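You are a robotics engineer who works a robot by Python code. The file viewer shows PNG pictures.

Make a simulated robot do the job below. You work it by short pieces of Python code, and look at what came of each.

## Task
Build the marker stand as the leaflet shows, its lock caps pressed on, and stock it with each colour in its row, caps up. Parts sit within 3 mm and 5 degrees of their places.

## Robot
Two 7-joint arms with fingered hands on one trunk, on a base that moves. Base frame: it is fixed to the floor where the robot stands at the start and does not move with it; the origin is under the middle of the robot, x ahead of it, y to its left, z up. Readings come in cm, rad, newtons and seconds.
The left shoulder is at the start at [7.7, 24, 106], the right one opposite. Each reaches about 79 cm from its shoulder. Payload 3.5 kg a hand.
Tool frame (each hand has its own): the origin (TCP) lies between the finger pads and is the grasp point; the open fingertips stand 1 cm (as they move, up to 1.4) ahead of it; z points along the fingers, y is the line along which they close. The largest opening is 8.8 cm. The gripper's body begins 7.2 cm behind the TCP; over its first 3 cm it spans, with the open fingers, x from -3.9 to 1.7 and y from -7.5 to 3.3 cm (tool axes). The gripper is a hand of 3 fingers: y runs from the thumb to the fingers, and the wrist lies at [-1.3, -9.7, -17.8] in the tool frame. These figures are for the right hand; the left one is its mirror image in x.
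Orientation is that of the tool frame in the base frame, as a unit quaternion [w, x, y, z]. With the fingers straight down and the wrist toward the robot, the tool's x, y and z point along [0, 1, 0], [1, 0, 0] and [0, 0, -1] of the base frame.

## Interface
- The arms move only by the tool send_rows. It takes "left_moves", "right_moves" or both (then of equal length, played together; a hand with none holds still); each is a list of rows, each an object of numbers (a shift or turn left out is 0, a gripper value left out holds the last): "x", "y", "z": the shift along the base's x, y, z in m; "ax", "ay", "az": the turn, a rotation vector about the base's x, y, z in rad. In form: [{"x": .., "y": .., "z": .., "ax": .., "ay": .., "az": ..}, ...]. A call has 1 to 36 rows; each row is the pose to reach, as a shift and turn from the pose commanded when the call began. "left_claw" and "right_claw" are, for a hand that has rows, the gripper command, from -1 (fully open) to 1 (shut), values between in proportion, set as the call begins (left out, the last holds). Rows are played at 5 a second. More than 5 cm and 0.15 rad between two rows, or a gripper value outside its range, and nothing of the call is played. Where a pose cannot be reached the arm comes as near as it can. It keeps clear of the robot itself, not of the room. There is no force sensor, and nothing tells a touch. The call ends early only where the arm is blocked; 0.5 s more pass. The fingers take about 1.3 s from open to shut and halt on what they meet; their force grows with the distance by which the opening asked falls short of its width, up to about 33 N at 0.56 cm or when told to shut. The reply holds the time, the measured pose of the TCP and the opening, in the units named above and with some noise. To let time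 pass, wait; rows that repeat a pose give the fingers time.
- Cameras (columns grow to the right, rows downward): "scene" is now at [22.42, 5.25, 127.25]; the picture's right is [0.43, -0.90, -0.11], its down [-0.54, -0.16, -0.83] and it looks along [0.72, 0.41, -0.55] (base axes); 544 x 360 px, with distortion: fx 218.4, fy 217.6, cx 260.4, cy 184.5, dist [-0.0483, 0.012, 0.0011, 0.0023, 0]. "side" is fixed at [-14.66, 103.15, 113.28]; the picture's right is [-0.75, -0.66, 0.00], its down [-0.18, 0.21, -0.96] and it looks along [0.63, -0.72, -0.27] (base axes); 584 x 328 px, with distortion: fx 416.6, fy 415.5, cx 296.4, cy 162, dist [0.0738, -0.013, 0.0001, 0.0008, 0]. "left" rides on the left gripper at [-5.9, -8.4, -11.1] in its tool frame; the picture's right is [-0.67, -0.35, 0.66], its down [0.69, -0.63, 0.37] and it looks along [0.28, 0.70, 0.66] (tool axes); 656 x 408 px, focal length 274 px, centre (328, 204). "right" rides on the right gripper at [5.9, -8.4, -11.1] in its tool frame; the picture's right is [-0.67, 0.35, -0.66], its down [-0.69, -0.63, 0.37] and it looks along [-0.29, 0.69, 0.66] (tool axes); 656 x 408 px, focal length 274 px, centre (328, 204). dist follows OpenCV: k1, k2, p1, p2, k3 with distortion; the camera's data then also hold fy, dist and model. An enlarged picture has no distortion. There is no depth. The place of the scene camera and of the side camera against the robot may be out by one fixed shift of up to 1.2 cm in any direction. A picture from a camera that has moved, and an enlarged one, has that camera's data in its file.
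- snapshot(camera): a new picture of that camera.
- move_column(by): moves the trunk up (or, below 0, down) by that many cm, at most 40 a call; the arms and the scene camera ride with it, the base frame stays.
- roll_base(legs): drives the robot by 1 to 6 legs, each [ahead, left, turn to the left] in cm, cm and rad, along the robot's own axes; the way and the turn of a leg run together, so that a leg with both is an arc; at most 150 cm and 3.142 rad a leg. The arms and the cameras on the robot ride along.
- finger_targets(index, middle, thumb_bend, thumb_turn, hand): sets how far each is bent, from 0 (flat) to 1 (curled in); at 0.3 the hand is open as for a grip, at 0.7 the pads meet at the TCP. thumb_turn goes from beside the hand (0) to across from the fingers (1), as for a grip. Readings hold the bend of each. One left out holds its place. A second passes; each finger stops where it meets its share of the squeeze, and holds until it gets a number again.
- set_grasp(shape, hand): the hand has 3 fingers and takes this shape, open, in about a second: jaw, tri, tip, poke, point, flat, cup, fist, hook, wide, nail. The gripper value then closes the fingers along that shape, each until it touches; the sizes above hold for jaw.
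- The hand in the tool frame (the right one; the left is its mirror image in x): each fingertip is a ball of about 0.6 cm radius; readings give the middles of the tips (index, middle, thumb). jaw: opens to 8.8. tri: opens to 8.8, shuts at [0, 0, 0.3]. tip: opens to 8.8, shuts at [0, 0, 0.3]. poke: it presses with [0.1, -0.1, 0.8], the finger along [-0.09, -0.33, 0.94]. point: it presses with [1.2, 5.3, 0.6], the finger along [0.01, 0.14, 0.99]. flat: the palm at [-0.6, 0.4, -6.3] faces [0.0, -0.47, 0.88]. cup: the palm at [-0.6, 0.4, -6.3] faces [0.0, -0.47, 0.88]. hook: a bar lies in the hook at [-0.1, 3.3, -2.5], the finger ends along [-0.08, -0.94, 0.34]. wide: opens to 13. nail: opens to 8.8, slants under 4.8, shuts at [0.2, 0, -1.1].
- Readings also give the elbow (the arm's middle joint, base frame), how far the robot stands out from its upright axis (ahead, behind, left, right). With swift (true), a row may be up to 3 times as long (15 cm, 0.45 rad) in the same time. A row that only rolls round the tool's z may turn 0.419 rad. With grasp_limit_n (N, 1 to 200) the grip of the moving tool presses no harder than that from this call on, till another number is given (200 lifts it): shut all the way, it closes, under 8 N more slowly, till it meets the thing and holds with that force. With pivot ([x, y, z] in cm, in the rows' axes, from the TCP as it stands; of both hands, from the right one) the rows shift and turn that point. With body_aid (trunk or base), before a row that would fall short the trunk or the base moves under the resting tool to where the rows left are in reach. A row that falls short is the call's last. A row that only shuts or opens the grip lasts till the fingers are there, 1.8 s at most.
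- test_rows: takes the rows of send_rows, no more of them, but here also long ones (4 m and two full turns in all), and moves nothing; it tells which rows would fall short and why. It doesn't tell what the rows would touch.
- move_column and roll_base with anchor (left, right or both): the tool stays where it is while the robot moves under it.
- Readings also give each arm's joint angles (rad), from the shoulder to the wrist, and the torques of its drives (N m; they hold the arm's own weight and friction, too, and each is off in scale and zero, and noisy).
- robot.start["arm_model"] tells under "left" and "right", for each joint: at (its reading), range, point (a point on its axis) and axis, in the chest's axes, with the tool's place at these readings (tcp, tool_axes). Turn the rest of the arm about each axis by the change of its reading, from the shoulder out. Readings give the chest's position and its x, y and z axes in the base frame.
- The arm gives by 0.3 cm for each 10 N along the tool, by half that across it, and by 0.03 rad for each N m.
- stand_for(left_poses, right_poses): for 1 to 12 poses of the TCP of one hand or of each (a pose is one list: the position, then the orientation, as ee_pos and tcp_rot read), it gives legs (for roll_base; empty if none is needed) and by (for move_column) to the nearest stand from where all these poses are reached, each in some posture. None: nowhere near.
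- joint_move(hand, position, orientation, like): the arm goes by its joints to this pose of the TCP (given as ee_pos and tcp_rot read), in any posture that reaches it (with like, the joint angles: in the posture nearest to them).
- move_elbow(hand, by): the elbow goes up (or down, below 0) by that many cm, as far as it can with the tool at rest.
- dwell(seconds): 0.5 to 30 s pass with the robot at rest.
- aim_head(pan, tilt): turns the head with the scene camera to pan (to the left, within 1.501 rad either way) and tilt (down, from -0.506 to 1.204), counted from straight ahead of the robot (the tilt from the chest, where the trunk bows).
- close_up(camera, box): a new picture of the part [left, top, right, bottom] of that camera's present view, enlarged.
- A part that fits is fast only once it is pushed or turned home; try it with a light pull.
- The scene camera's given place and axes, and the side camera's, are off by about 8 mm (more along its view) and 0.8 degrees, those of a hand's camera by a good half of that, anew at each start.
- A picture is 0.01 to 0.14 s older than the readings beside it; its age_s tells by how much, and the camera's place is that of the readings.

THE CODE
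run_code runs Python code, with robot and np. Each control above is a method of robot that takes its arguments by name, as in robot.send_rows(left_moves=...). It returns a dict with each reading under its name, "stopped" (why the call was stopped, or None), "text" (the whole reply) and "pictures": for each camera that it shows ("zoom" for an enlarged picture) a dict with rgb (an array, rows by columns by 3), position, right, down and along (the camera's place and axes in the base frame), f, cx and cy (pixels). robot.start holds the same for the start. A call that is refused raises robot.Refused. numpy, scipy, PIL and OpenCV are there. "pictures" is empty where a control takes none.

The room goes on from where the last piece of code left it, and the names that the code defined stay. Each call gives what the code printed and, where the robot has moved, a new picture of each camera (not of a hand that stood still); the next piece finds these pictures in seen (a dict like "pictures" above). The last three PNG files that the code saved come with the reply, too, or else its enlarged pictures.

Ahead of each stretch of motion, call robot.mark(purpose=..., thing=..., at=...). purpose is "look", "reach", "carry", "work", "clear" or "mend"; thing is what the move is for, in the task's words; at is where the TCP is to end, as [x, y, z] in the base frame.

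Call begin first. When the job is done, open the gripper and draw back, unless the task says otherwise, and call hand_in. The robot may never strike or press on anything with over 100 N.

Request:
begin()

```text
The code runs in /workdir/runs/start0.
time: 0.0
left_ee_pos: [38.39, 40.87, 106.2]
left_tcp_rot: [0.001, 0.708, 0.706, -0.001]
left_grip_width: 8.79
left_shape: jaw
left_bend: [0.3, 0.3, 0.3, 0.97]
left_fingertips: [[-0.54, 4.89, 0.18], [0.88, 5.06, 0.32], [-0.06, -5.05, 0.05]]
left_joint angles: [-0.255, 1.562, 1.175, 2.157, 2.257, -1.906, 1.15]
left_joint torques: [2.56, 8.58, 4.71, -1.39, -0.18, 0.17, 0.0]
left_elbow: [7.78, 54.18, 108.4]
right_ee_pos: [33.91, 4.38, 105.8]
right_tcp_rot: [-0.001, 0.706, 0.708, 0.0]
right_grip_width: 8.73
right_shape: jaw
right_bend: [0.3, 0.3, 0.3, 0.97]
right_fingertips: [[0.49, 4.9, 0.18], [-0.87, 4.99, 0.34], [0.02, -5.04, 0.06]]
right_joint angles: [2.471, 0.663, -1.295, 2.154, -2.126, 1.983, -1.759]
right_joint torques: [8.39, 3.97, 3.96, -1.84, -0.35, 0.01, 0.19]
right_elbow: [33.31, -23.96, 128.66]
trunk travel left (down, up): [-15.0, 30.5]
robot x, y, heading: [0.09, -0.09, 0.002]
stands out: [44.8, 23.4, 61.0, 30.4]
chest position: [4.61, 0.23, 106.7]
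chest axes: [[0.9695, -0.0004, -0.2449], [0.0, 1.0, -0.0017], [0.2449, 0.0017, 0.9695]]
head pan, tilt: [0.457, 0.367]
at 0 s; pictures: scene, right, left, side
```

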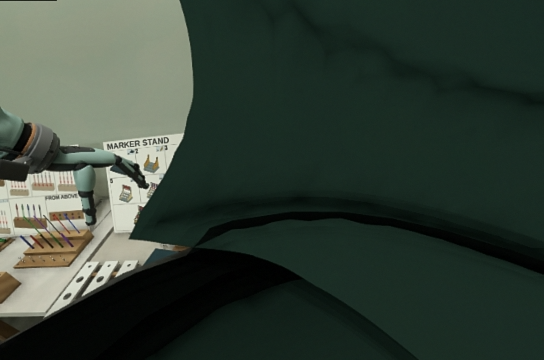

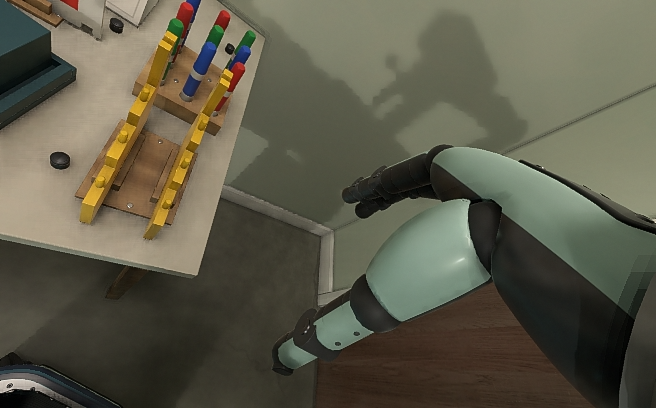

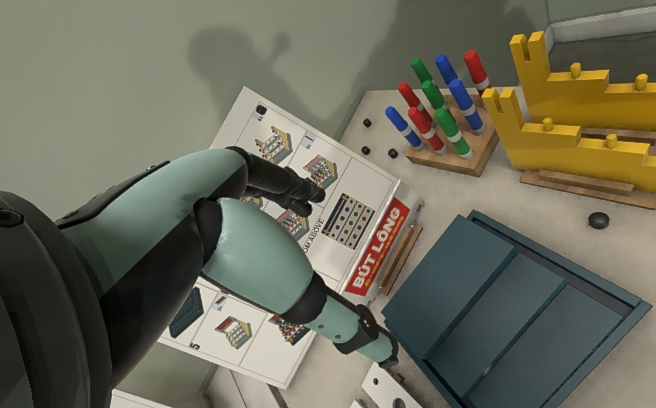

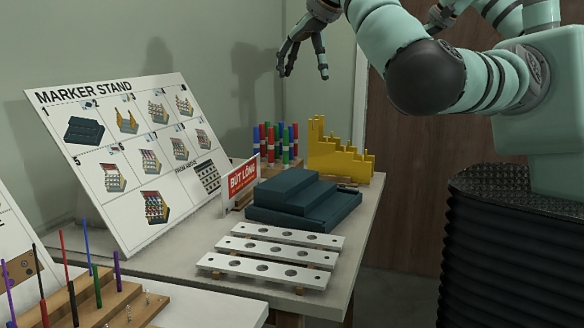

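```python
import json
print({k:(v if k!='pictures' else None) for k,v in robot.start.items() if k not in ('text',)})
for c,p in robot.start['pictures'].items():
    print(c,{k:v for k,v in p.items() if k!='rgb'})
from PIL import Image
r=robot.close_up(camera='side',box=[20,65,240,260])
print(r['text']); 
p=r['pictures']['zoom']; print(p['rgb'].shape)
Image.fromarray(p['rgb']).save('a.png')
```

```text
{'stopped': None, 'time': 0.0, 'left_ee_pos': [38.39, 40.87, 106.2], 'left_tcp_rot': [0.001, 0.708, 0.706, -0.001], 'left_grip_width': 8.79, 'left_shape': 'jaw', 'left_bend': [0.3, 0.3, 0.3, 0.97], 'left_fingertips': [[-0.54, 4.89, 0.18], [0.88, 5.06, 0.32], [-0.06, -5.05, 0.05]], 'left_joint angles': [-0.255, 1.562, 1.175, 2.157, 2.257, -1.906, 1.15], 'left_joint torques': [2.56, 8.58, 4.71, -1.39, -0.18, 0.17, 0.0], 'left_elbow': [7.78, 54.18, 108.4], 'right_ee_pos': [33.91, 4.38, 105.8], 'right_tcp_rot': [-0.001, 0.706, 0.708, 0.0], 'right_grip_width': 8.73, 'right_shape': 'jaw', 'right_bend': [0.3, 0.3, 0.3, 0.97], 'right_fingertips': [[0.49, 4.9, 0.18], [-0.87, 4.99, 0.34], [0.02, -5.04, 0.06]], 'right_joint angles': [2.471, 0.663, -1.295, 2.154, -2.126, 1.983, -1.759], 'right_joint torques': [8.39, 3.97, 3.96, -1.84, -0.35, 0.01, 0.19], 'right_elbow': [33.31, -23.96, 128.66], 'trunk travel left (down, up)': [-15.0, 30.5], 'robot x, y, heading': [0.09, -0.09, 0.002], 'stands out': [44.8, 23.4, 61.0, 30.4], 'chest position': [4.61, 0.23, 106.7], 'chest axes': [[0.9695, -0.0004, -0.2449], [0.0, 1.0, -0.0017], [0.2449, 0.0017, 0.9695]], 'head pan, tilt': [0.457, 0.367], 'pictures': None, 'arm_model': {'left': {'at': [-0.25569, 1.56155, 1.17373, 2.15653, 2.25636, -1.90642, 1.15104], 'range': [[-1.15192, 2.96706], [-0.40143, 2.56563], [-2.56563, 2.56563], [0.03491, 2.51327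], [-2.86234, 2.86234], [-2.86234, 2.86234], [-3.00197, 3.00197]], 'point': [[3.67, 17.12, 0.09], [3.17, 23.84, 0.17], [2.47, 32.84, 0.18], [2.55, 53.99, 2.54], [8.23, 51.76, 9.94], [18.69, 41.77, 22.93], [22.99, 41.77, 19.5]], 'axis': [[0.0012, -0.9548, -0.2971], [0.9681, 0.0755, -0.2388], [0.0774, -0.997, -0.0017], [0.8007, 0.0631, -0.5957], [-0.5378, 0.5138, -0.6684], [-0.8848, -0.3511, -0.3063], [-0.7814, 0.0002, 0.6241]], 'slides': [False, False, False, False, False, False, False], 'tcp': [32.49, 40.5, 8.11], 'tool_axes': [[0.0015, 1.0, 0.0015], [0.9686, -0.0019, 0.2485], [0.2485, 0.0011, -0.9686]]}, 'right': {'at': [2.47104, 0.66305, -1.29486, 2.15304, -2.12616, 1.98217, -1.75947], 'range': [[-1.15192, 2.96706], [-0.40143, 2.56563], [-2.56563, 2.56563], [0.03491, 2.51327], [-2.86234, 2.86234], [-2.86234, 2.86234], [-3.00197, 3.00197]], 'point': [[3.69, -17.48, 0.04], [4.92, -23.18, 3.42], [10.15, -24.3, 10.7], [22.34, -24.06, 28.14], [20.81, -14.61, 27.44], [14.59, 2.75, 21.32], [18.88, 2.77, 17.87]], 'axis': [[-0.0004, -0.9558, 0.2939], [0.7852, -0.1823, -0.5918], [0.5788, -0.124, 0.806], [-0.8155, -0.0903, 0.5717], [-0.3199, 0.8935, -0.3151], [-0.1425, 0.1645, -0.976], [0.7799, 0.0028, -0.6259]], 'slides': [False, False, False, False, False, False, False], 'tcp': [28.36, 4.08, 6.47], 'tool_axes': [[-0.0017, 1.0, 0.0024], [0.9692, 0.001, 0.2462], [0.2462, 0.0028, -0.9692]]}}}
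scene {'position': array([ 22.42,   5.25, 127.25]), 'right': array([ 0.4278, -0.8976, -0.1065]), 'down': array([-0.5409, -0.1598, -0.8258]), 'along': array([ 0.7242,  0.4109, -0.5538]), 'f': 218.4, 'cx': 260.4, 'cy': 184.5, 'fy': 217.6, 'dist': array([-0.0483,  0.012 ,  0.0011,  0.0023,  0.    ]), 'model': 'radial', 'age_s': 0.042}
right {'position': array([ 25.53,  10.27, 116.81]), 'right': array([ 0.3498, -0.6694,  0.6554]), 'down': array([-0.629 , -0.6863, -0.3652]), 'along': array([ 0.6943, -0.2845, -0.661 ]), 'f': 273.7, 'cx': 328.0, 'cy': 204.0, 'age_s': 0.018}
left {'position': array([ 29.94,  35.02, 117.07]), 'right': array([-0.3492, -0.6708, -0.6543]), 'down': array([-0.628 ,  0.6858, -0.3679]), 'along': array([ 0.6954,  0.2824, -0.6608]), 'f': 273.7, 'cx': 328.0, 'cy': 204.0, 'age_s': 0.022}
side {'position': array([-14.66, 103.15, 113.28]), 'right': array([-0.7541, -0.6568,  0.    ]), 'down': array([-0.1804,  0.2071, -0.9615]), 'along': array([ 0.6315, -0.725 , -0.2747]), 'f': 416.6, 'cx': 296.4, 'cy': 162.0, 'fy': 415.5, 'dist': array([ 0.0738, -0.013 ,  0.0001,  0.0008,  0.    ]), 'model': 'radial', 'age_s': 0.088}
1.68 times; it has an f, cx and cy of its own
(327, 584, 3)
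at 0 s; pictures: a.png
```

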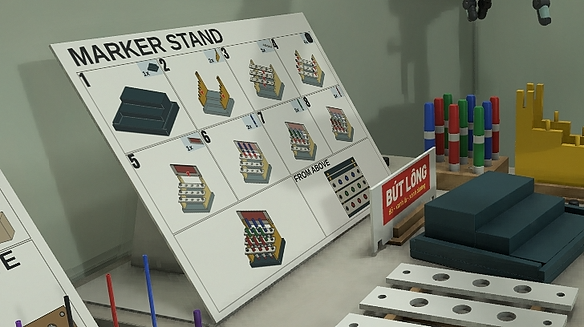

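```python
def zoom(cam,box,name,scale=2):
    r=robot.close_up(camera=cam,box=box)
    p=r['pictures']['zoom']
    im=Image.fromarray(p['rgb'])
    im=im.resize((int(im.width*scale),int(im.height*scale)),Image.LANCZOS)
    im.save(name)
    return p
zoom('side',[48,90,148,146],'a.png')
zoom('side',[125,75,225,131],'b.png')
zoom('side',[80,135,180,195],'c.png')
```

```text
at 0 s; pictures: a.png, b.png, c.png
```

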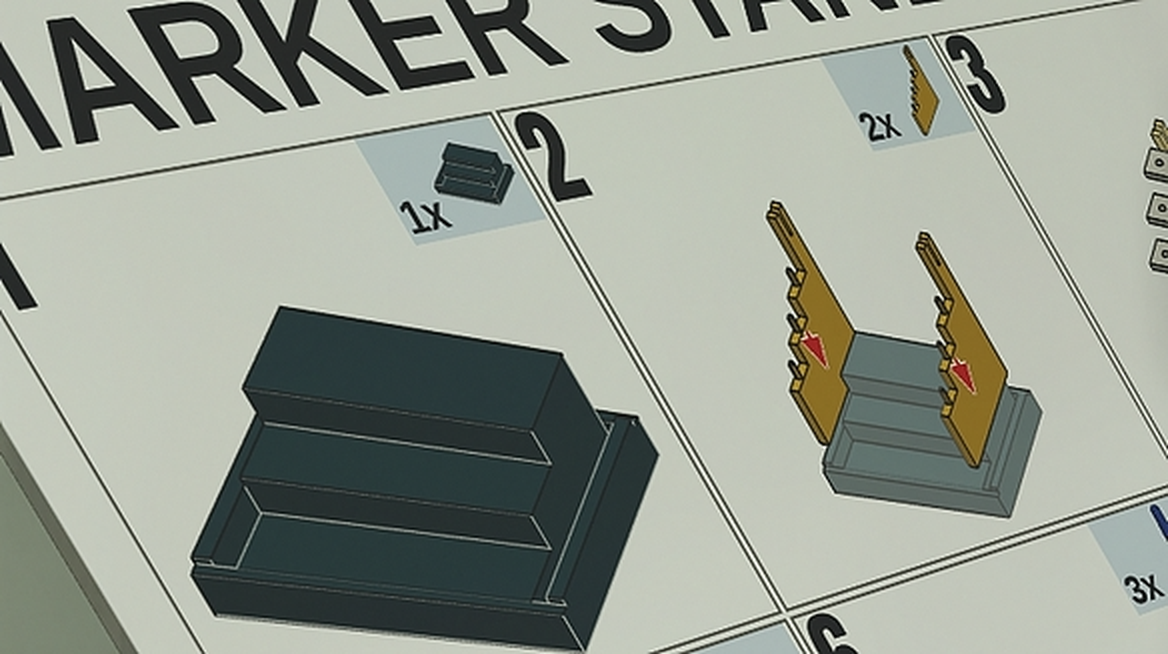

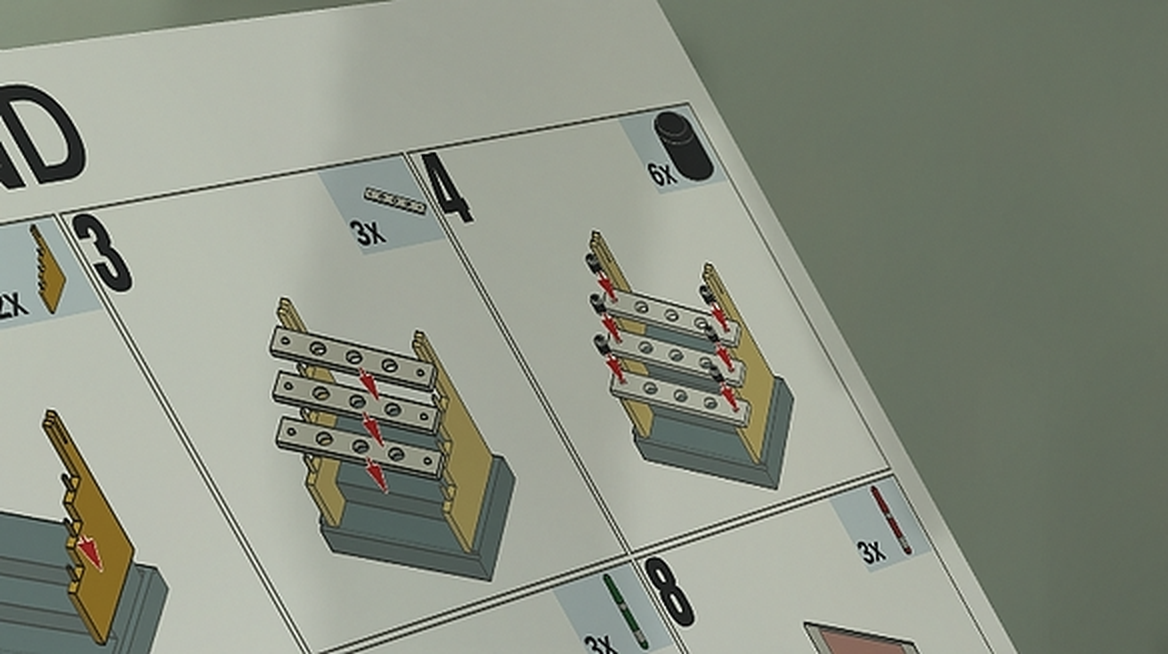

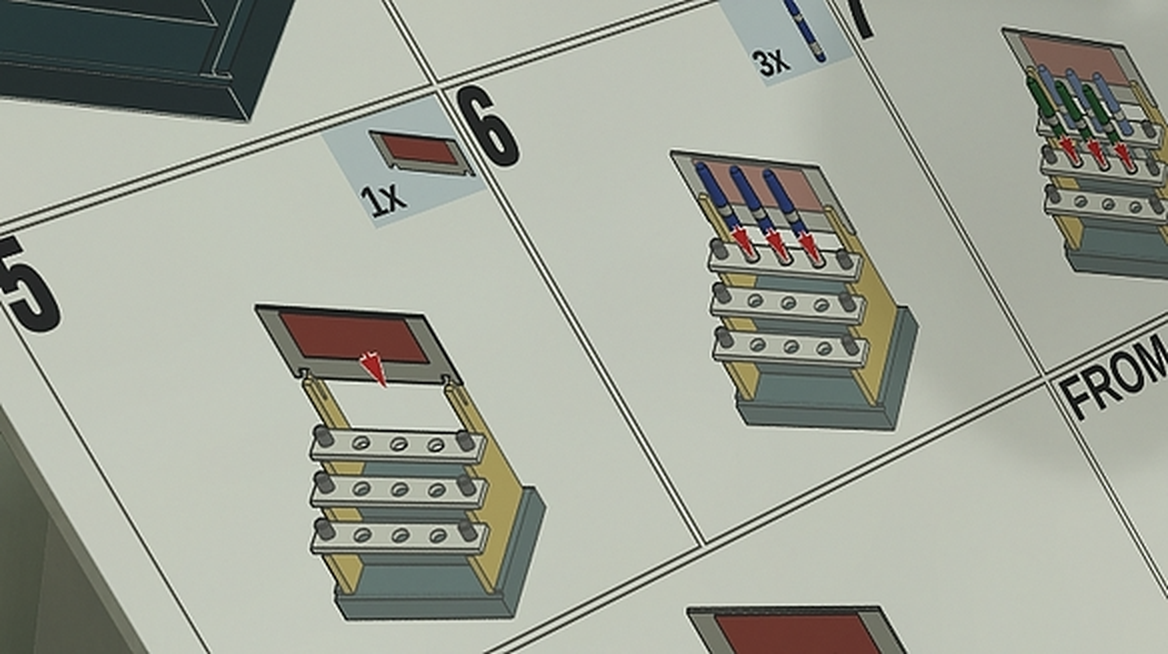

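```python
zoom('side',[145,115,245,171],'a.png')
zoom('side',[125,175,225,231],'b.png')
zoom('left',[300,170,420,260],'c.png')
```

```text
at 0 s; pictures: a.png, b.png, c.png
```

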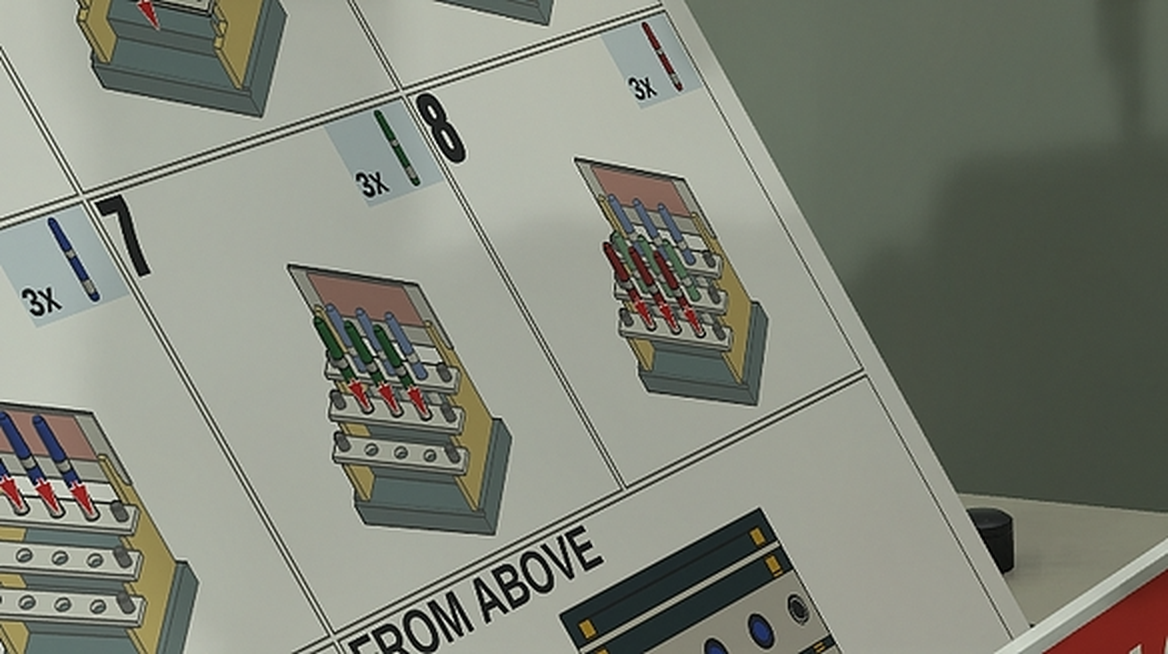

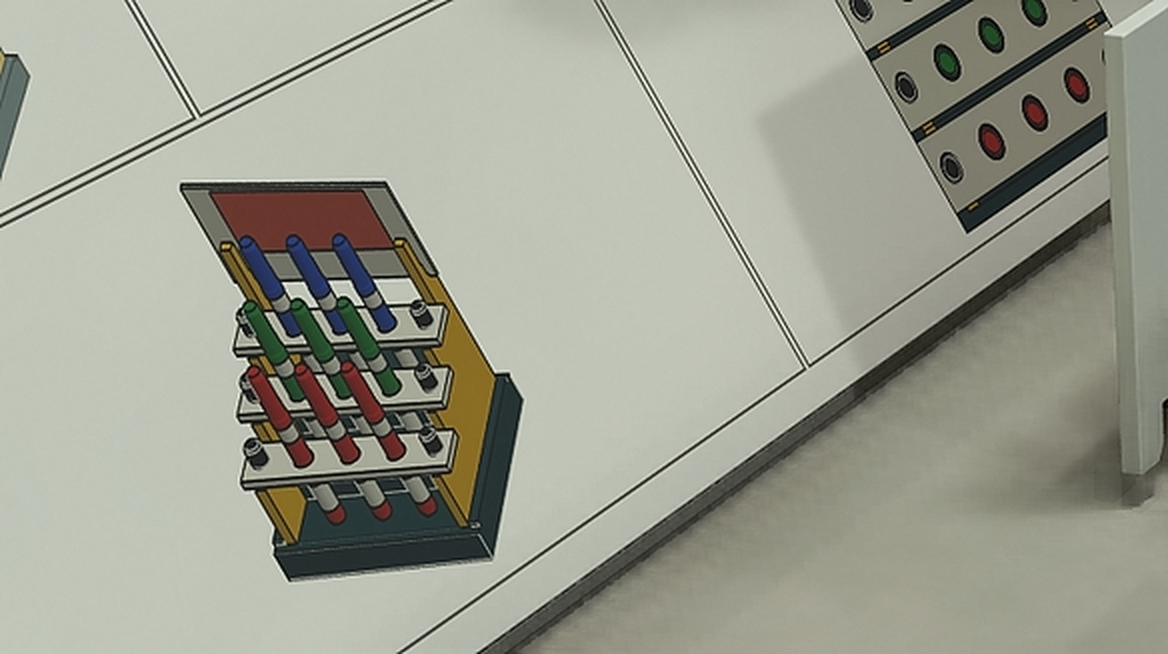

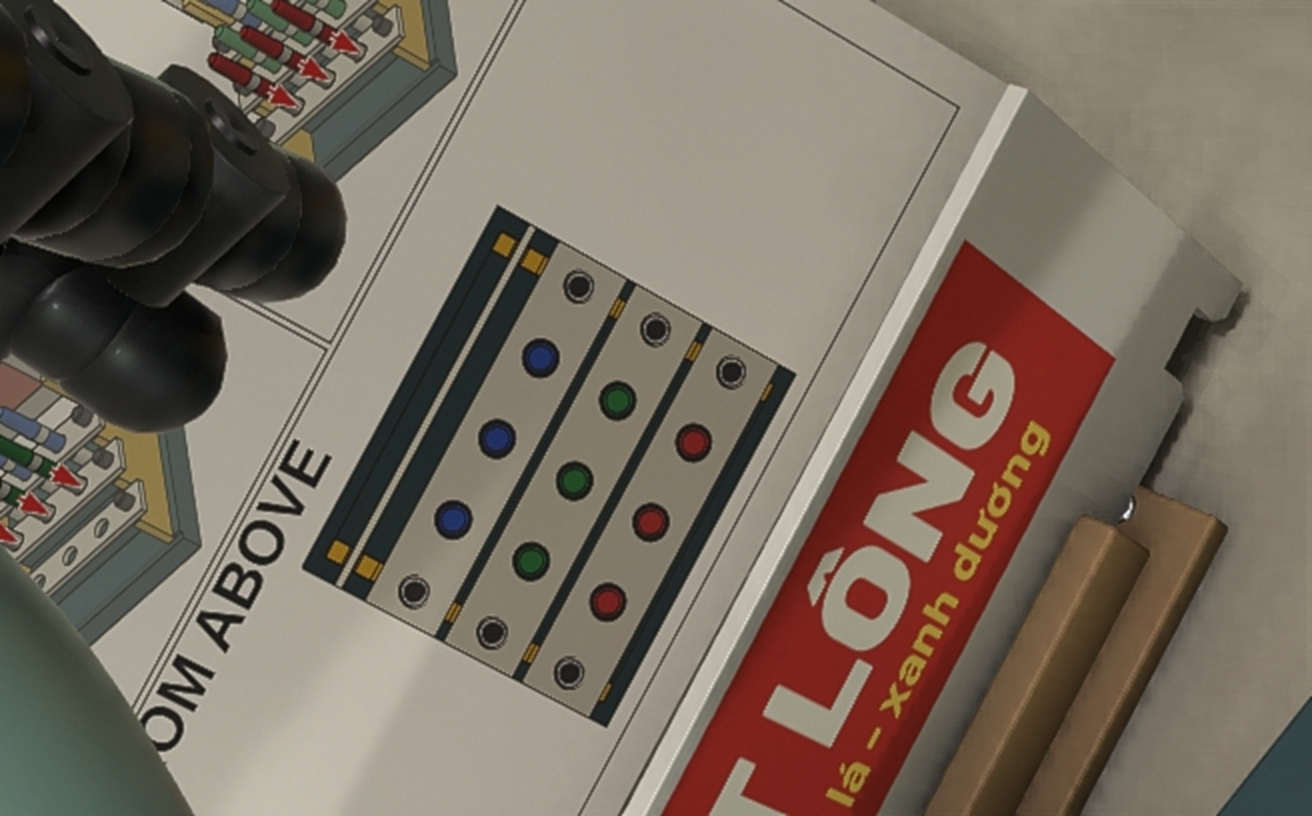

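```python
zoom('side',[225,105,385,195],'a.png')
zoom('side',[215,160,375,250],'b.png')
zoom('side',[190,215,350,305],'c.png')
```

```text
at 0 s; pictures: a.png, b.png, c.png
```

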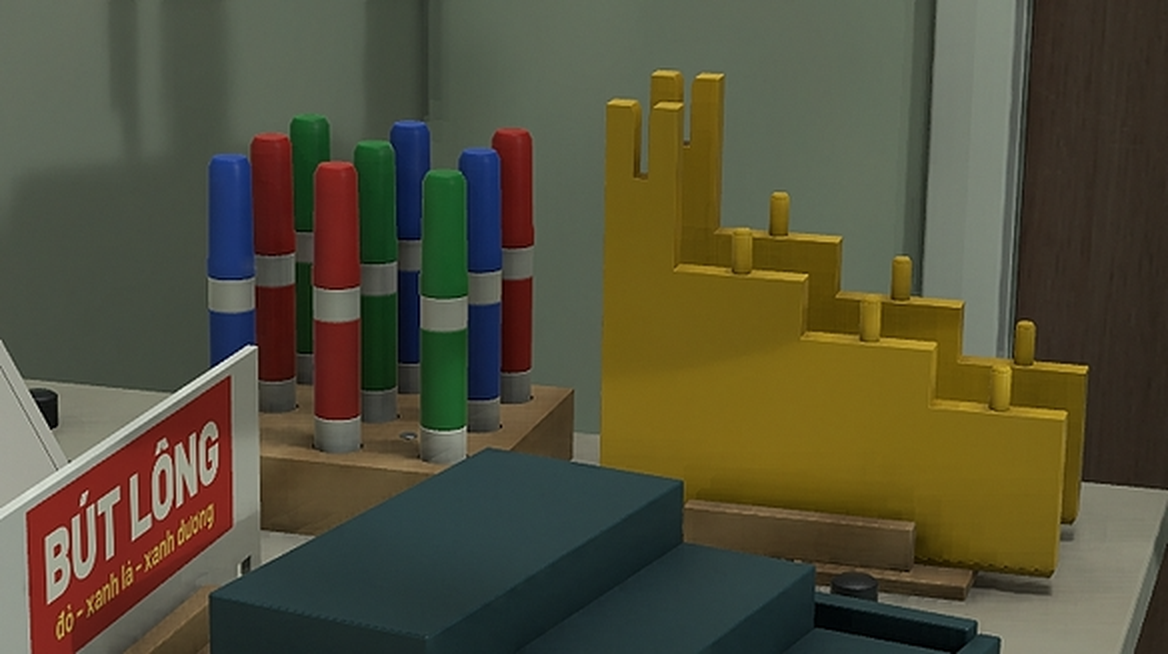

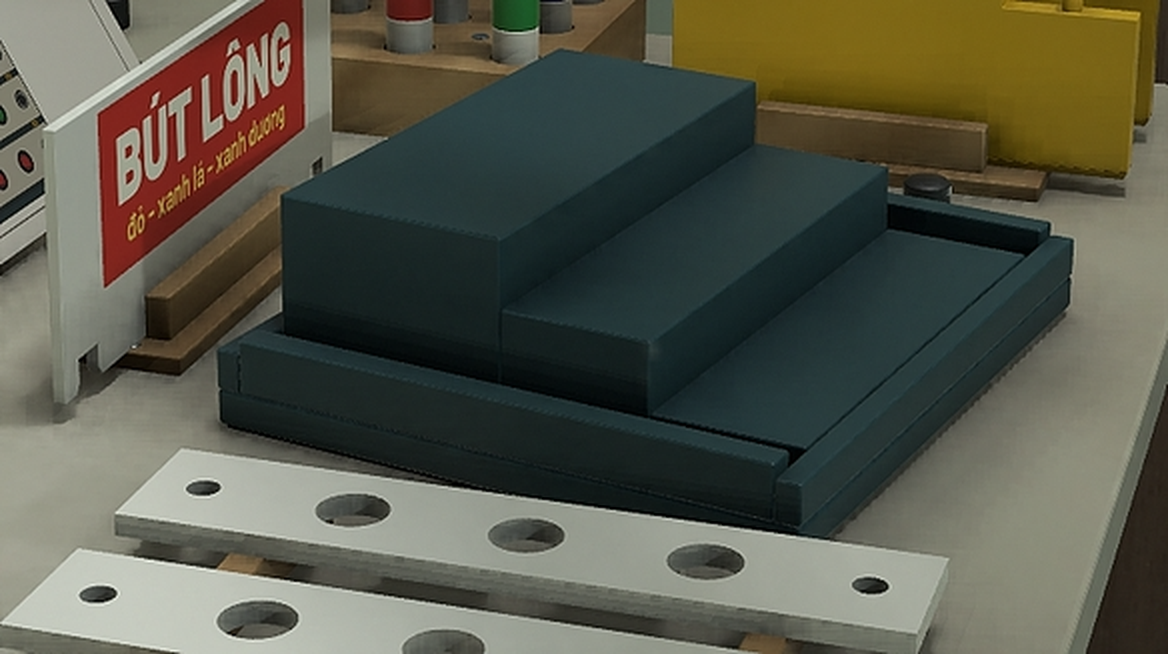

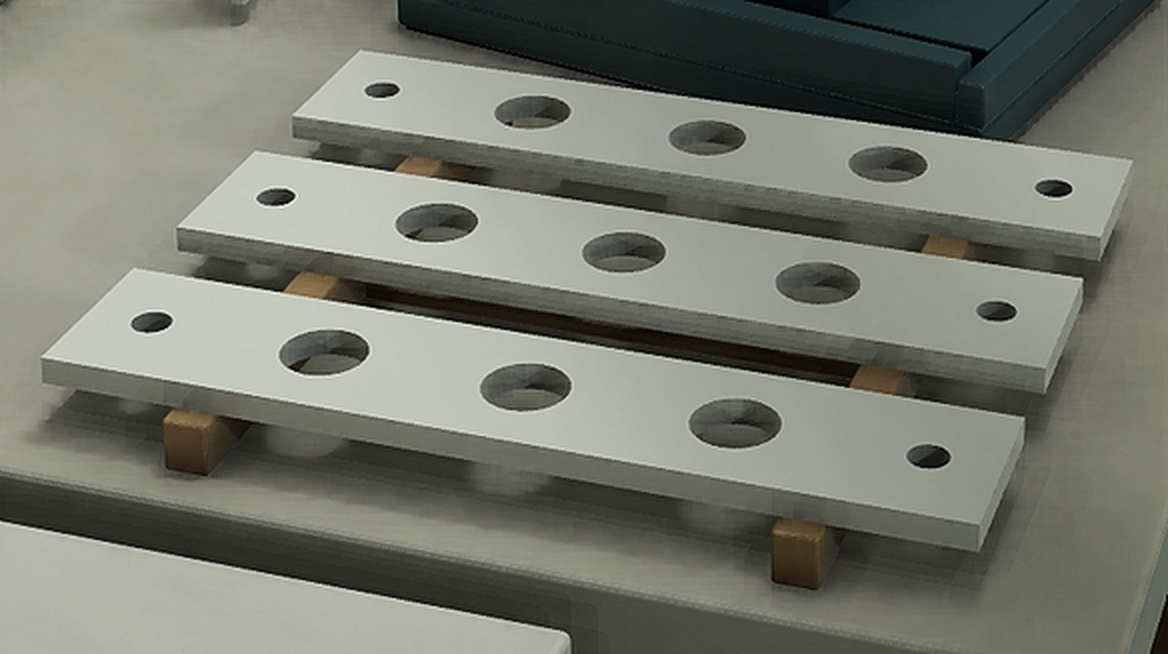

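```python
zoom('right',[0,0,280,250],'a.png')
zoom('left',[340,20,656,230],'b.png')
zoom('left',[340,200,656,408],'c.png')
```

```text
at 0 s; pictures: a.png, b.png, c.png
```

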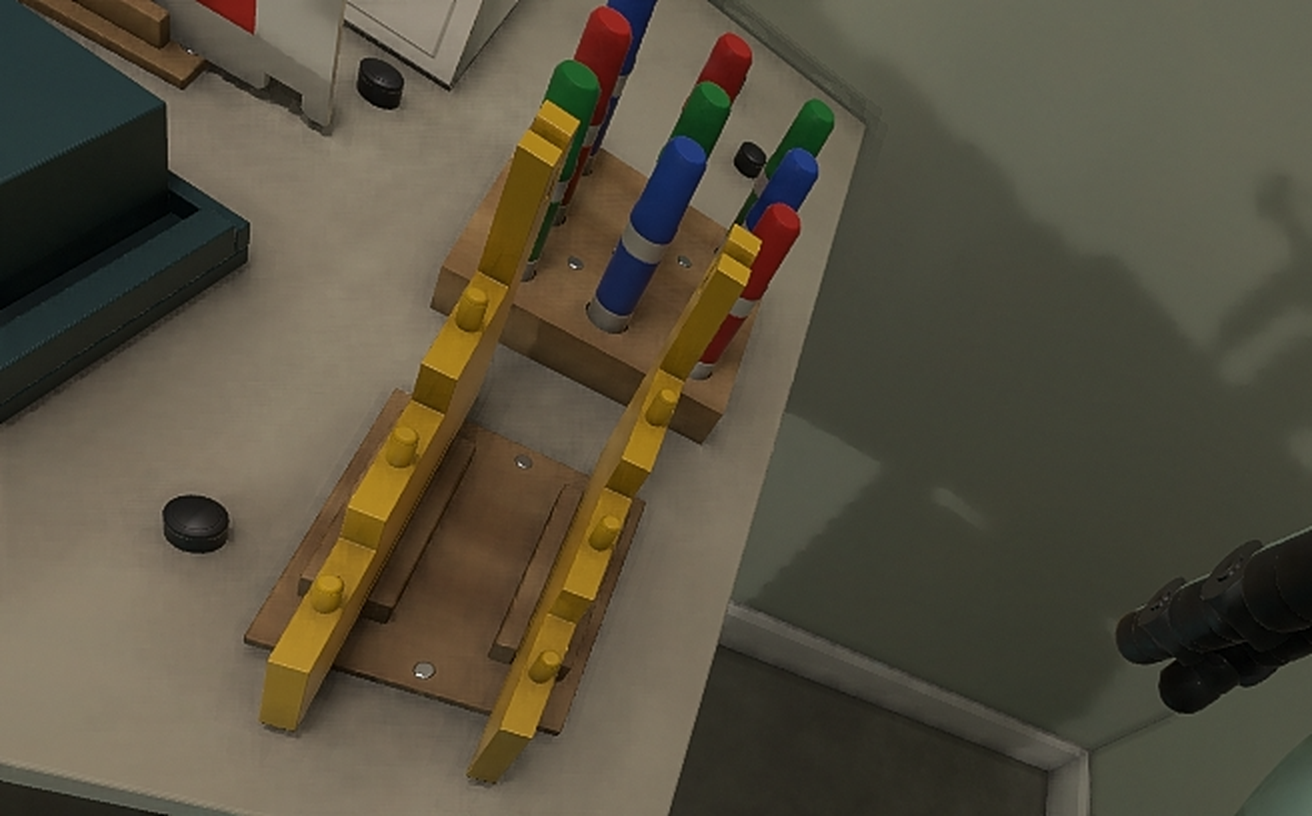

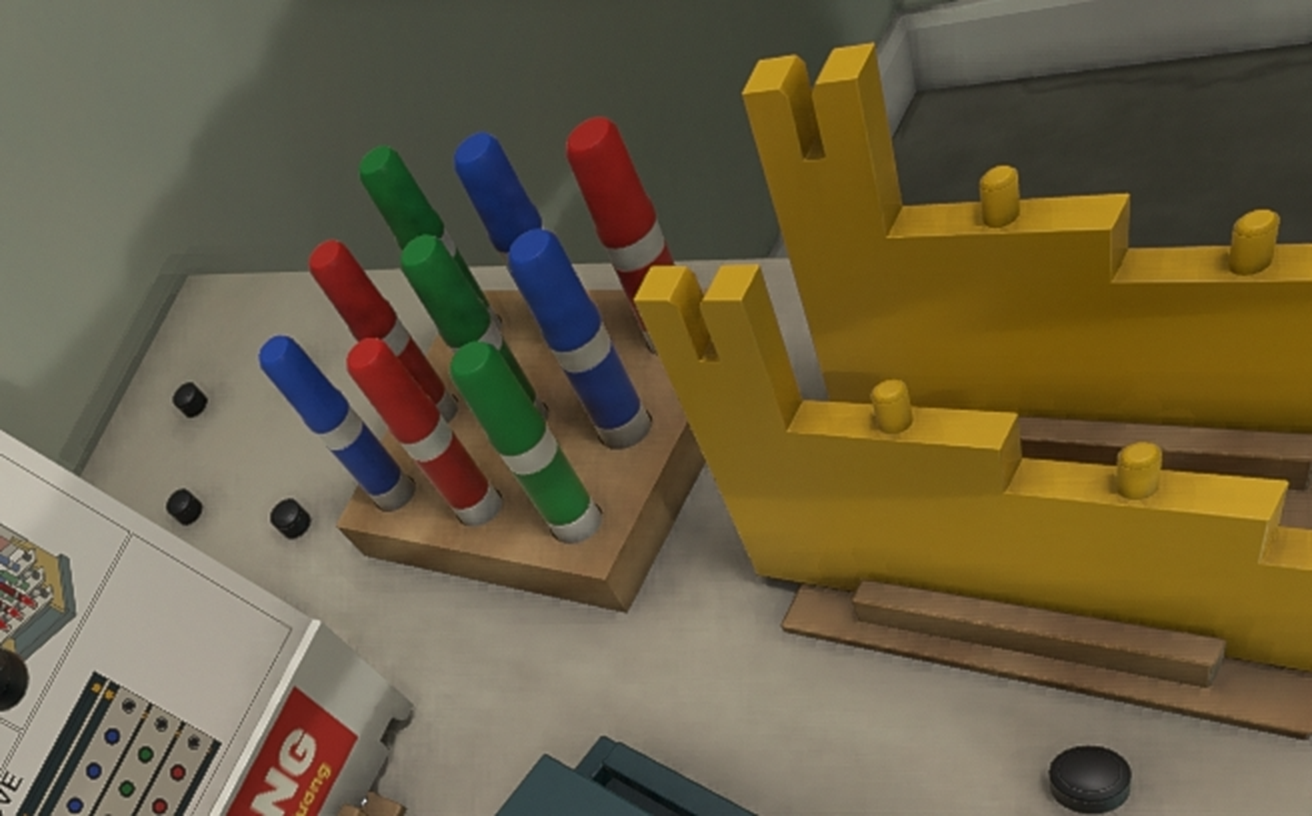

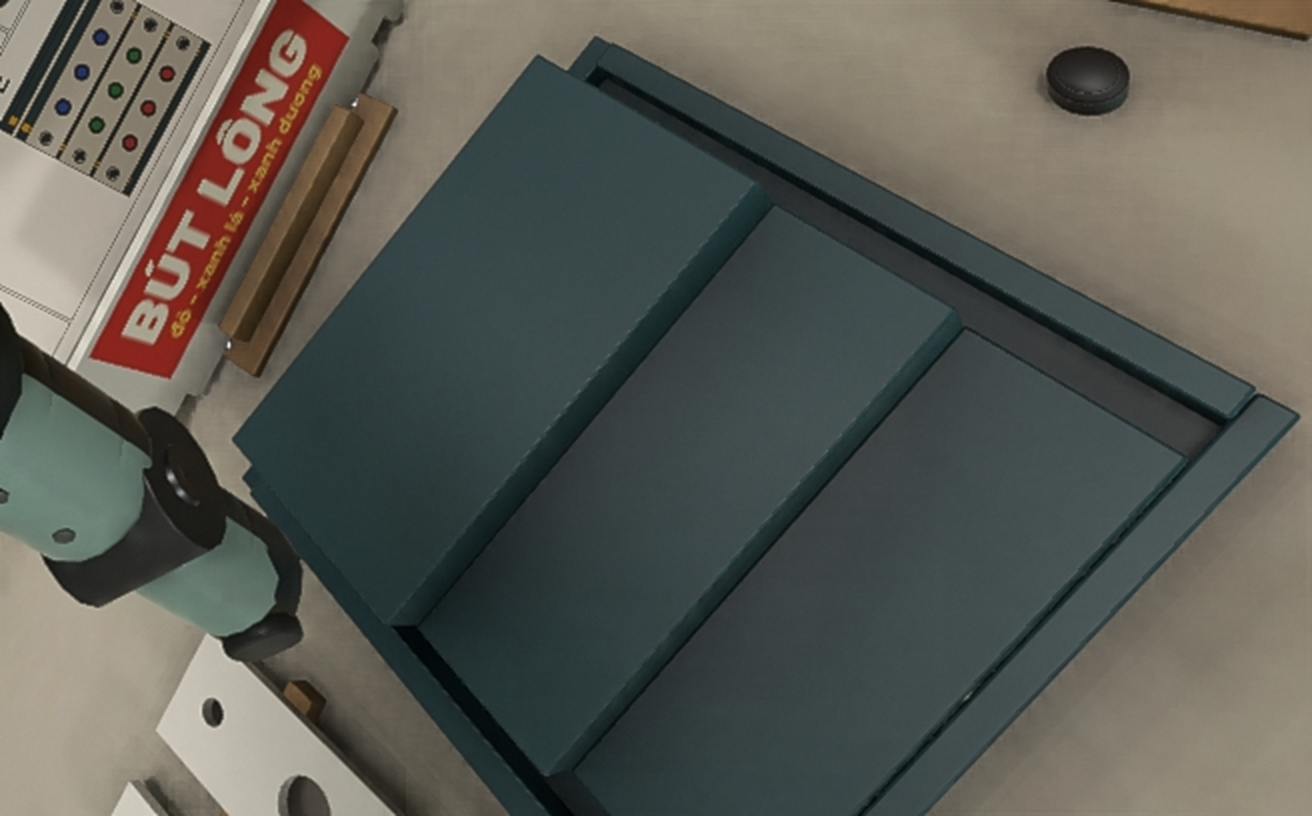

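```python
import cv2, pickle
from scipy.spatial.transform import Rotation as Rot
from scipy.optimize import least_squares
np.set_printoptions(precision=2,suppress=True,linewidth=160)
P={}
def keep(name,p,scale=1,save=True):
    q=dict(p); q['scale']=scale; P[name]=q
    if save:
        im=Image.fromarray(p['rgb'])
        if scale!=1: im=im.resize((int(im.width*scale),int(im.height*scale)),Image.LANCZOS)
        im.save(name+'.png')
    return q
def zoom(cam,box,name,scale=2,save=True):
    r=robot.close_up(camera=cam,box=[int(b) for b in box])
    return keep(name,r['pictures']['zoom'],scale,save)
def snap(cam,name,scale=2,save=True):
    r=robot.snapshot(camera=cam)
    return keep(name,r['pictures'][cam],scale,save)
def _p(n): return P[n] if isinstance(n,str) else n
def ray(n,u,v):
    p=_p(n); s=p.get('scale',1)
    u=u/s; v=v/s
    f=p['f']; fy=p.get('fy',f)
    if 'dist' in p and p['dist'] is not None:
        K=np.array([[f,0,p['cx']],[0,fy,p['cy']],[0,0,1.]])
        x,y=cv2.undistortPoints(np.array([[[u,v]]],float),K,np.array(p['dist'],float))[0,0]
    else:
        x=(u-p['cx'])/f; y=(v-p['cy'])/fy
    d=x*p['right']+y*p['down']+p['along']
    return np.array(p['position'],float),d/np.linalg.norm(d)
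def proj(n,X):
    p=_p(n); s=p.get('scale',1)
    X=np.atleast_2d(np.array(X,float))-p['position']
    z=X@p['along']; x=X@p['right']/z; y=X@p['down']/z
    if 'dist' in p and p['dist'] is not None:
        k1,k2,p1,p2,k3=p['dist']; r2=x*x+y*y
        c=1+k1*r2+k2*r2*r2+k3*r2**3
        x,y=x*c+2*p1*x*y+p2*(r2+2*x*x), y*c+p1*(r2+2*y*y)+2*p2*x*y
    o=np.stack([x*p['f']+p['cx'],y*p.get('fy',p['f'])+p['cy']],1)*s
    return o[0] if len(o)==1 else o
def onz(n,u,v,z):
    o,d=ray(n,u,v); return o+d*(z-o[2])/d[2]
def tri(*obs):
    A=np.zeros((3,3)); b=np.zeros(3); R=[]
    for n,u,v in obs:
        o,d=ray(n,u,v); M=np.eye(3)-np.outer(d,d); A+=M; b+=M@o; R.append((o,M))
    X=np.linalg.solve(A,b)
    return X,np.array([np.linalg.norm(M@(X-o)) for o,M in R])
zoom('right',[0,0,280,250],'r0',save=False)
zoom('left',[340,20,656,230],'l0',save=False)
zoom('left',[340,200,656,408],'l1',save=False)
zoom('side',[225,105,385,195],'s0',save=False)
zoom('side',[215,160,375,250],'s1',save=False)
zoom('side',[190,215,350,305],'s2',save=False)
print({k:v for k,v in P['r0'].items() if k!='rgb'})
print('cap near',tri(('r0',196,516),('l0',1090,771),('s0',854,582)))
print('pegA low',tri(('r0',329,585),('s0',1002,369)))
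print('pegA mid',tri(('r0',403,436),('s0',871,298),('l0',1140,454)))
print('pegA top',tri(('r0',474,296),('s0',742,231),('l0',890,388)))
print('pegB low',tri(('r0',548,658),('s0',1025,323)))
print('pegB mid',tri(('r0',609,524),('s0',902,258),('l0',1260,219)))
print('pegB top',tri(('r0',665,397),('s0',780,194),('l0',1000,175)))
print('green near',tri(('r0',575,72),('s0',444,173),('l0',474,355)))
print('blue mid',tri(('r0',686,149),('s0',480,151),('l0',533,242)))
print('red',tri(('r0',781,214),('s0',512,131),('l0',592,129)))
print('block corner',tri(('r0',430,304),('l0',627,611)))
print('base top corner',tri(('r0',164,102),('l1',538,56),('s1',560,49)))
print('base c',tri(('l1',760,186),('s1',755,83)))
print('base c2',tri(('l1',233,439),('s1',281,195)))
print('base c3',tri(('l1',390,625),('s1',499,238)))
print('base rim fr',tri(('l1',1299,415),('s1',1074,239)))
print('shelf hole',tri(('l1',212,712),('s1',203,487)))
```

```text
{'position': array([ 25.53,  10.27, 116.81]), 'right': array([ 0.35, -0.67,  0.66]), 'down': array([-0.63, -0.69, -0.37]), 'along': array([ 0.69, -0.28, -0.66]), 'f': 446.6, 'cx': 535.3, 'cy': 332.9, 'age_s': 0.018, 'scale': 2}
cap near (array([38.91, 24.98, 80.34]), array([0.41, 0.5 , 0.29]))
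pegA low (array([37.38, 18.82, 86.87]), array([0.08, 0.08]))
pegA mid (array([41.26, 21.16, 88.74]), array([0.46, 0.41, 0.63]))
pegA top (array([45.27, 22.99, 90.76]), array([0.43, 0.41, 0.6 ]))
pegB low (array([39.77, 13.54, 87.05]), array([0.09, 0.09]))
pegB mid (array([43.66, 15.79, 88.79]), array([0.46, 0.44, 0.7 ]))
pegB top (array([47.63, 17.65, 90.8 ]), array([0.46, 0.48, 0.71]))
green near (array([54.32, 27.71, 92.21]), array([0.35, 0.52, 0.61]))
blue mid (array([55.92, 24.12, 92.22]), array([0.39, 0.54, 0.66]))
red (array([57.48, 20.6 , 92.24]), array([0.37, 0.54, 0.67]))
block corner (array([52.43, 28.78, 78.33]), array([0.35, 0.35]))
base top corner (array([46.5 , 34.34, 85.51]), array([0.38, 0.47, 0.35]))
base c (array([39.57, 33.26, 85.85]), array([0.1, 0.1]))
base c2 (array([43.05, 49.53, 85.6 ]), array([0.31, 0.31]))
base c3 (array([36.47, 47.96, 85.58]), array([0.21, 0.21]))
base rim fr (array([30.88, 29.14, 81.77]), array([0.15, 0.15]))
shelf hole (array([38.24, 56.96, 80.99]), array([0.25, 0.25]))
at 0 s; pictures: 018_zoom.png, 019_zoom.png, 020_zoom.png
```

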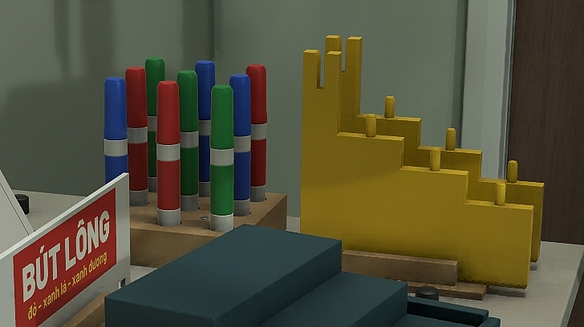

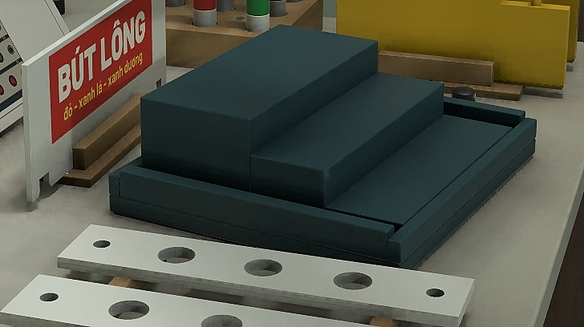

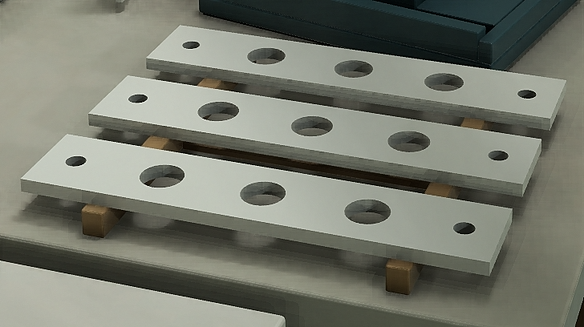

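```python
for c in ('scene','right','left','side'): keep(c+'0',robot.start['pictures'][c],1,False)
T=78.6
for n,u,v in [('right0',0,239),('right0',197,275),('right0',265,38),('side0',385,173),('side0',343,315),('side0',187,279),('side0',268,302),('side0',250,328)]:
    print(n,u,v,onz(n,u,v,T))
print('shelves')
for u,v in [(382,90),(1053,188),(275,197),(996,311),(151,322),(928,456)]: print(onz('s2',u,v,81))
print('caps')
for n,u,v in [('l0',189,393),('l0',183,500),('l0',289,511),('r0',380,72),('r0',750,153)]: print(n,onz(n,u,v,T+1.3))
print('sign',tri(('s1',46,128),('l1',60,370)),tri(('s0',255,346),('l0',315,621)))
snap('scene','sc',2); snap('side','sd',2)
zoom('scene',[0,120,200,340],'sc1',2)
```

```text
right0 0 239 [30.51 21.27 78.6 ]
right0 197 275 [38.53  5.19 78.6 ]
right0 265 38 [89.95 28.77 78.6 ]
side0 385 173 [39.31  3.9  78.6 ]
side0 343 315 [12.11 63.08 78.6 ]
side0 187 279 [35.01 71.43 78.6 ]
side0 268 302 [21.55 67.58 78.6 ]
side0 250 328 [19.44 72.89 78.6 ]
shelves
[38.54 56.98 81.  ]
[22.79 50.35 81.  ]
[36.05 62.5  81.  ]
[20.3  55.84 81.  ]
[33.55 68.   81.  ]
[17.84 61.3  81.  ]
caps
l0 [78.28 33.81 79.9 ]
l0 [72.53 37.87 79.9 ]
l0 [66.52 34.63 79.9 ]
r0 [59.13 37.78 79.9 ]
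r0 [75.52 29.07 79.9 ]
sign (array([48.04, 53.44, 87.29]), array([0.44, 0.44])) (array([54.19, 36.89, 88.18]), array([0.35, 0.35]))
at 0 s; pictures: sc.png, sd.png, sc1.png
```

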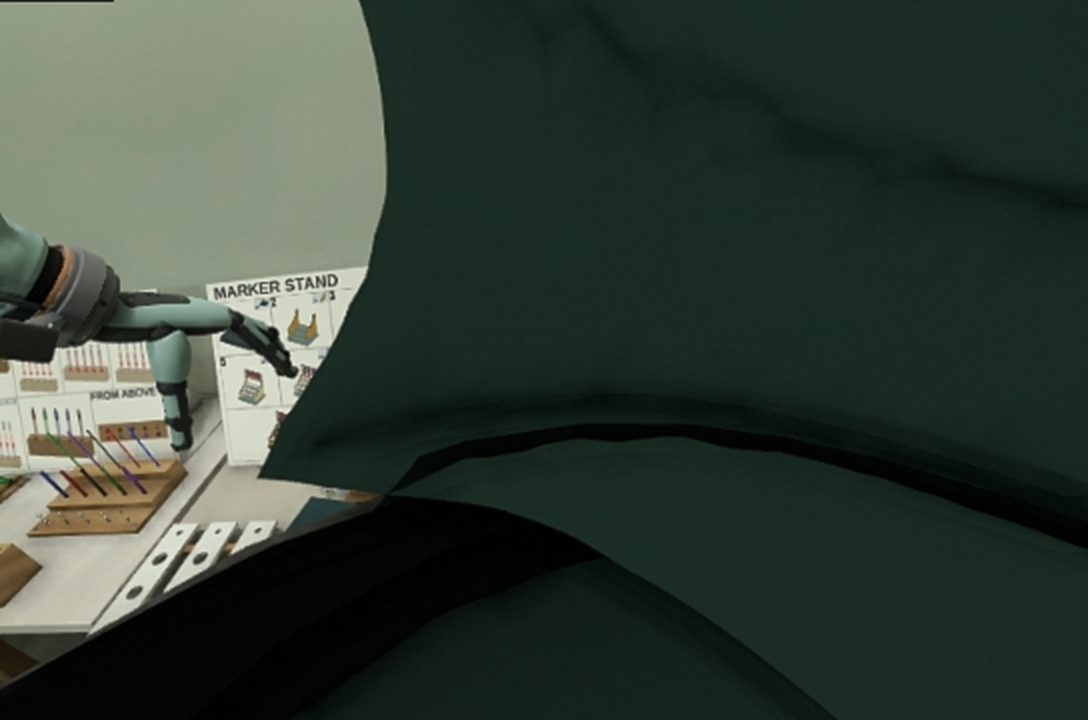

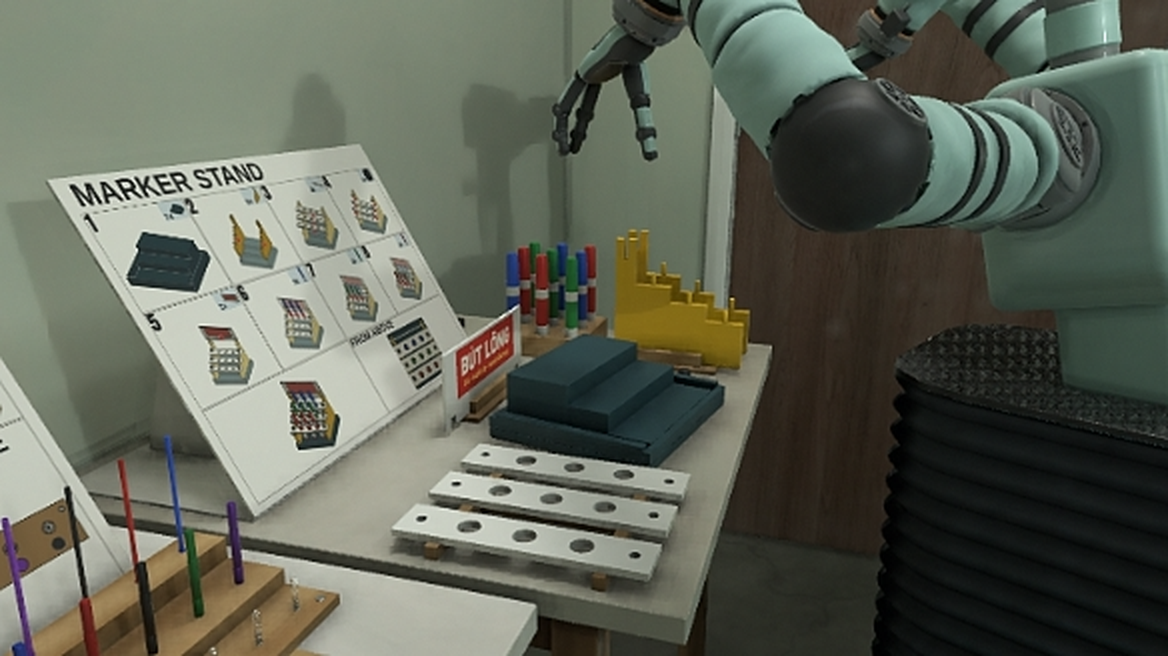

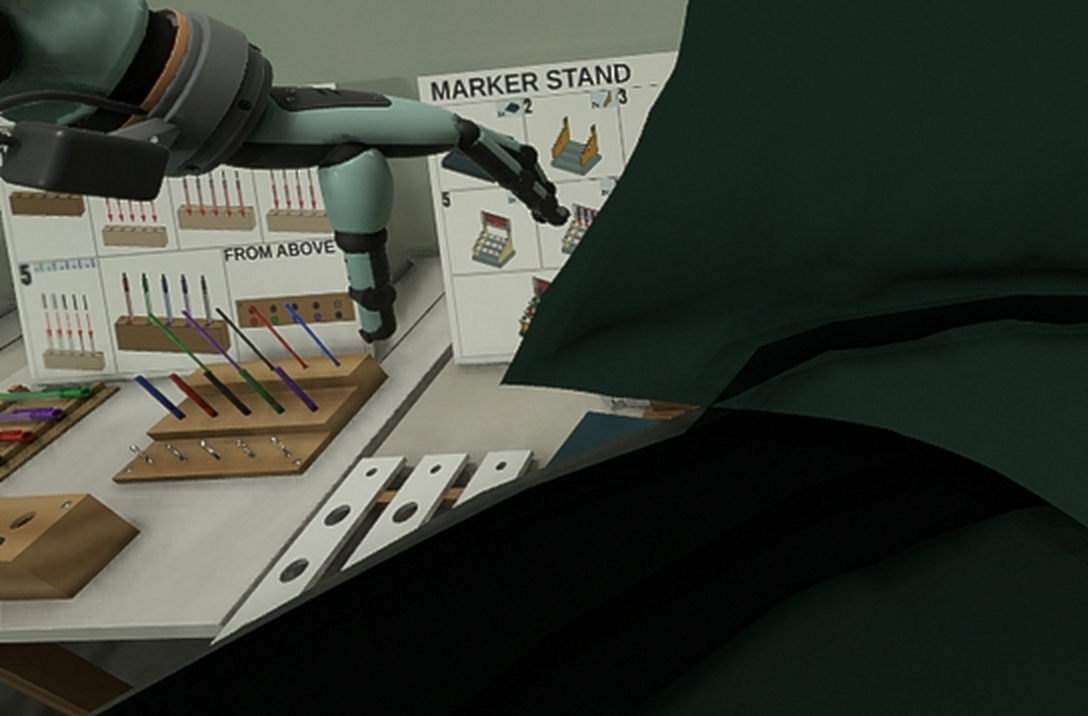

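```python
r=robot.snapshot(camera='right'); print(r.keys()); print(r['text'][:300])
ps=np.array([np.r_[(q:=robot.snapshot(camera='right')['pictures']['right'])['position'],q['along']] for i in range(8)])
print(ps.mean(0),ps.std(0)*100)
TH=0.43
U=np.array([np.cos(TH),np.sin(TH),0]); V=np.array([-np.sin(TH),np.cos(TH),0]); Z=np.array([0,0,1.])
def W(u,v,z): return u*U+v*V+z*Z
def Tb(X): X=np.array(X); return np.stack([X@U,X@V,X@Z],-1)
def Rdown(yaw,tx=0,ty=0):
    # yaw: direction of tool y in base frame; tx,ty: turns about tool x, y (deg)
    a=np.radians(yaw); y=np.array([np.cos(a),np.sin(a),0]); z=-Z; x=np.cross(y,z)
    return np.stack([x,y,z],1)@Rot.from_euler('YX',[ty,tx],degrees=True).as_matrix()
def quat(R):
    q=Rot.from_matrix(R).as_quat(); return [float(q[3]),float(q[0]),float(q[1]),float(q[2])]
def Rq(q): return Rot.from_quat([q[1],q[2],q[3],q[0]]).as_matrix()
def pose(p,R): return [float(x) for x in p]+quat(R)
print(quat(Rdown(0)))
for name,kw in [('far caps',dict(right_poses=[pose([78.3,33.8,79.5],Rdown(25)),pose([75.5,29,79.5],Rdown(25))])),
  ('far caps side',dict(right_poses=[pose([78.3,33.8,79.5],Rdown(100)),pose([66.5,34.6,79.5],Rdown(115))])),
  ('panels',dict(right_poses=[pose([44,22,87],Rdown(118)),pose([36,48,100],Rdown(102)),pose([36,48,88],Rdown(102)),pose([40,31,88],Rdown(102))])),
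  ('shelves',dict(left_poses=[pose([26,64,81],Rdown(-67)),pose([32,39,87],Rdown(12))]))]:
    r=robot.stand_for(**kw); print(name,r['text'])
```

```text
dict_keys(['stopped', 'text', 'taken', 'pictures'])
taken
[ 25.53  10.27 116.81   0.69  -0.28  -0.66] [0. 0. 0. 0. 0. 0.]
[0.0, 0.7071067811865475, 0.7071067811865475, 0.0]
far caps legs: [[15.0, 15.0, 0.0], [0.0, 0.0, 0.262]]
by: -10.0
far caps side legs: [[15.0, 30.0, 0.0], [0.0, 0.0, 0.524]]
by: 0.0
panels legs: [[7.5, 22.5, 0.0]]
by: 0.0
shelves legs: [[-7.5, 7.5, 0.0]]
by: 0.0
at 0 s; pictures: scene, side
```

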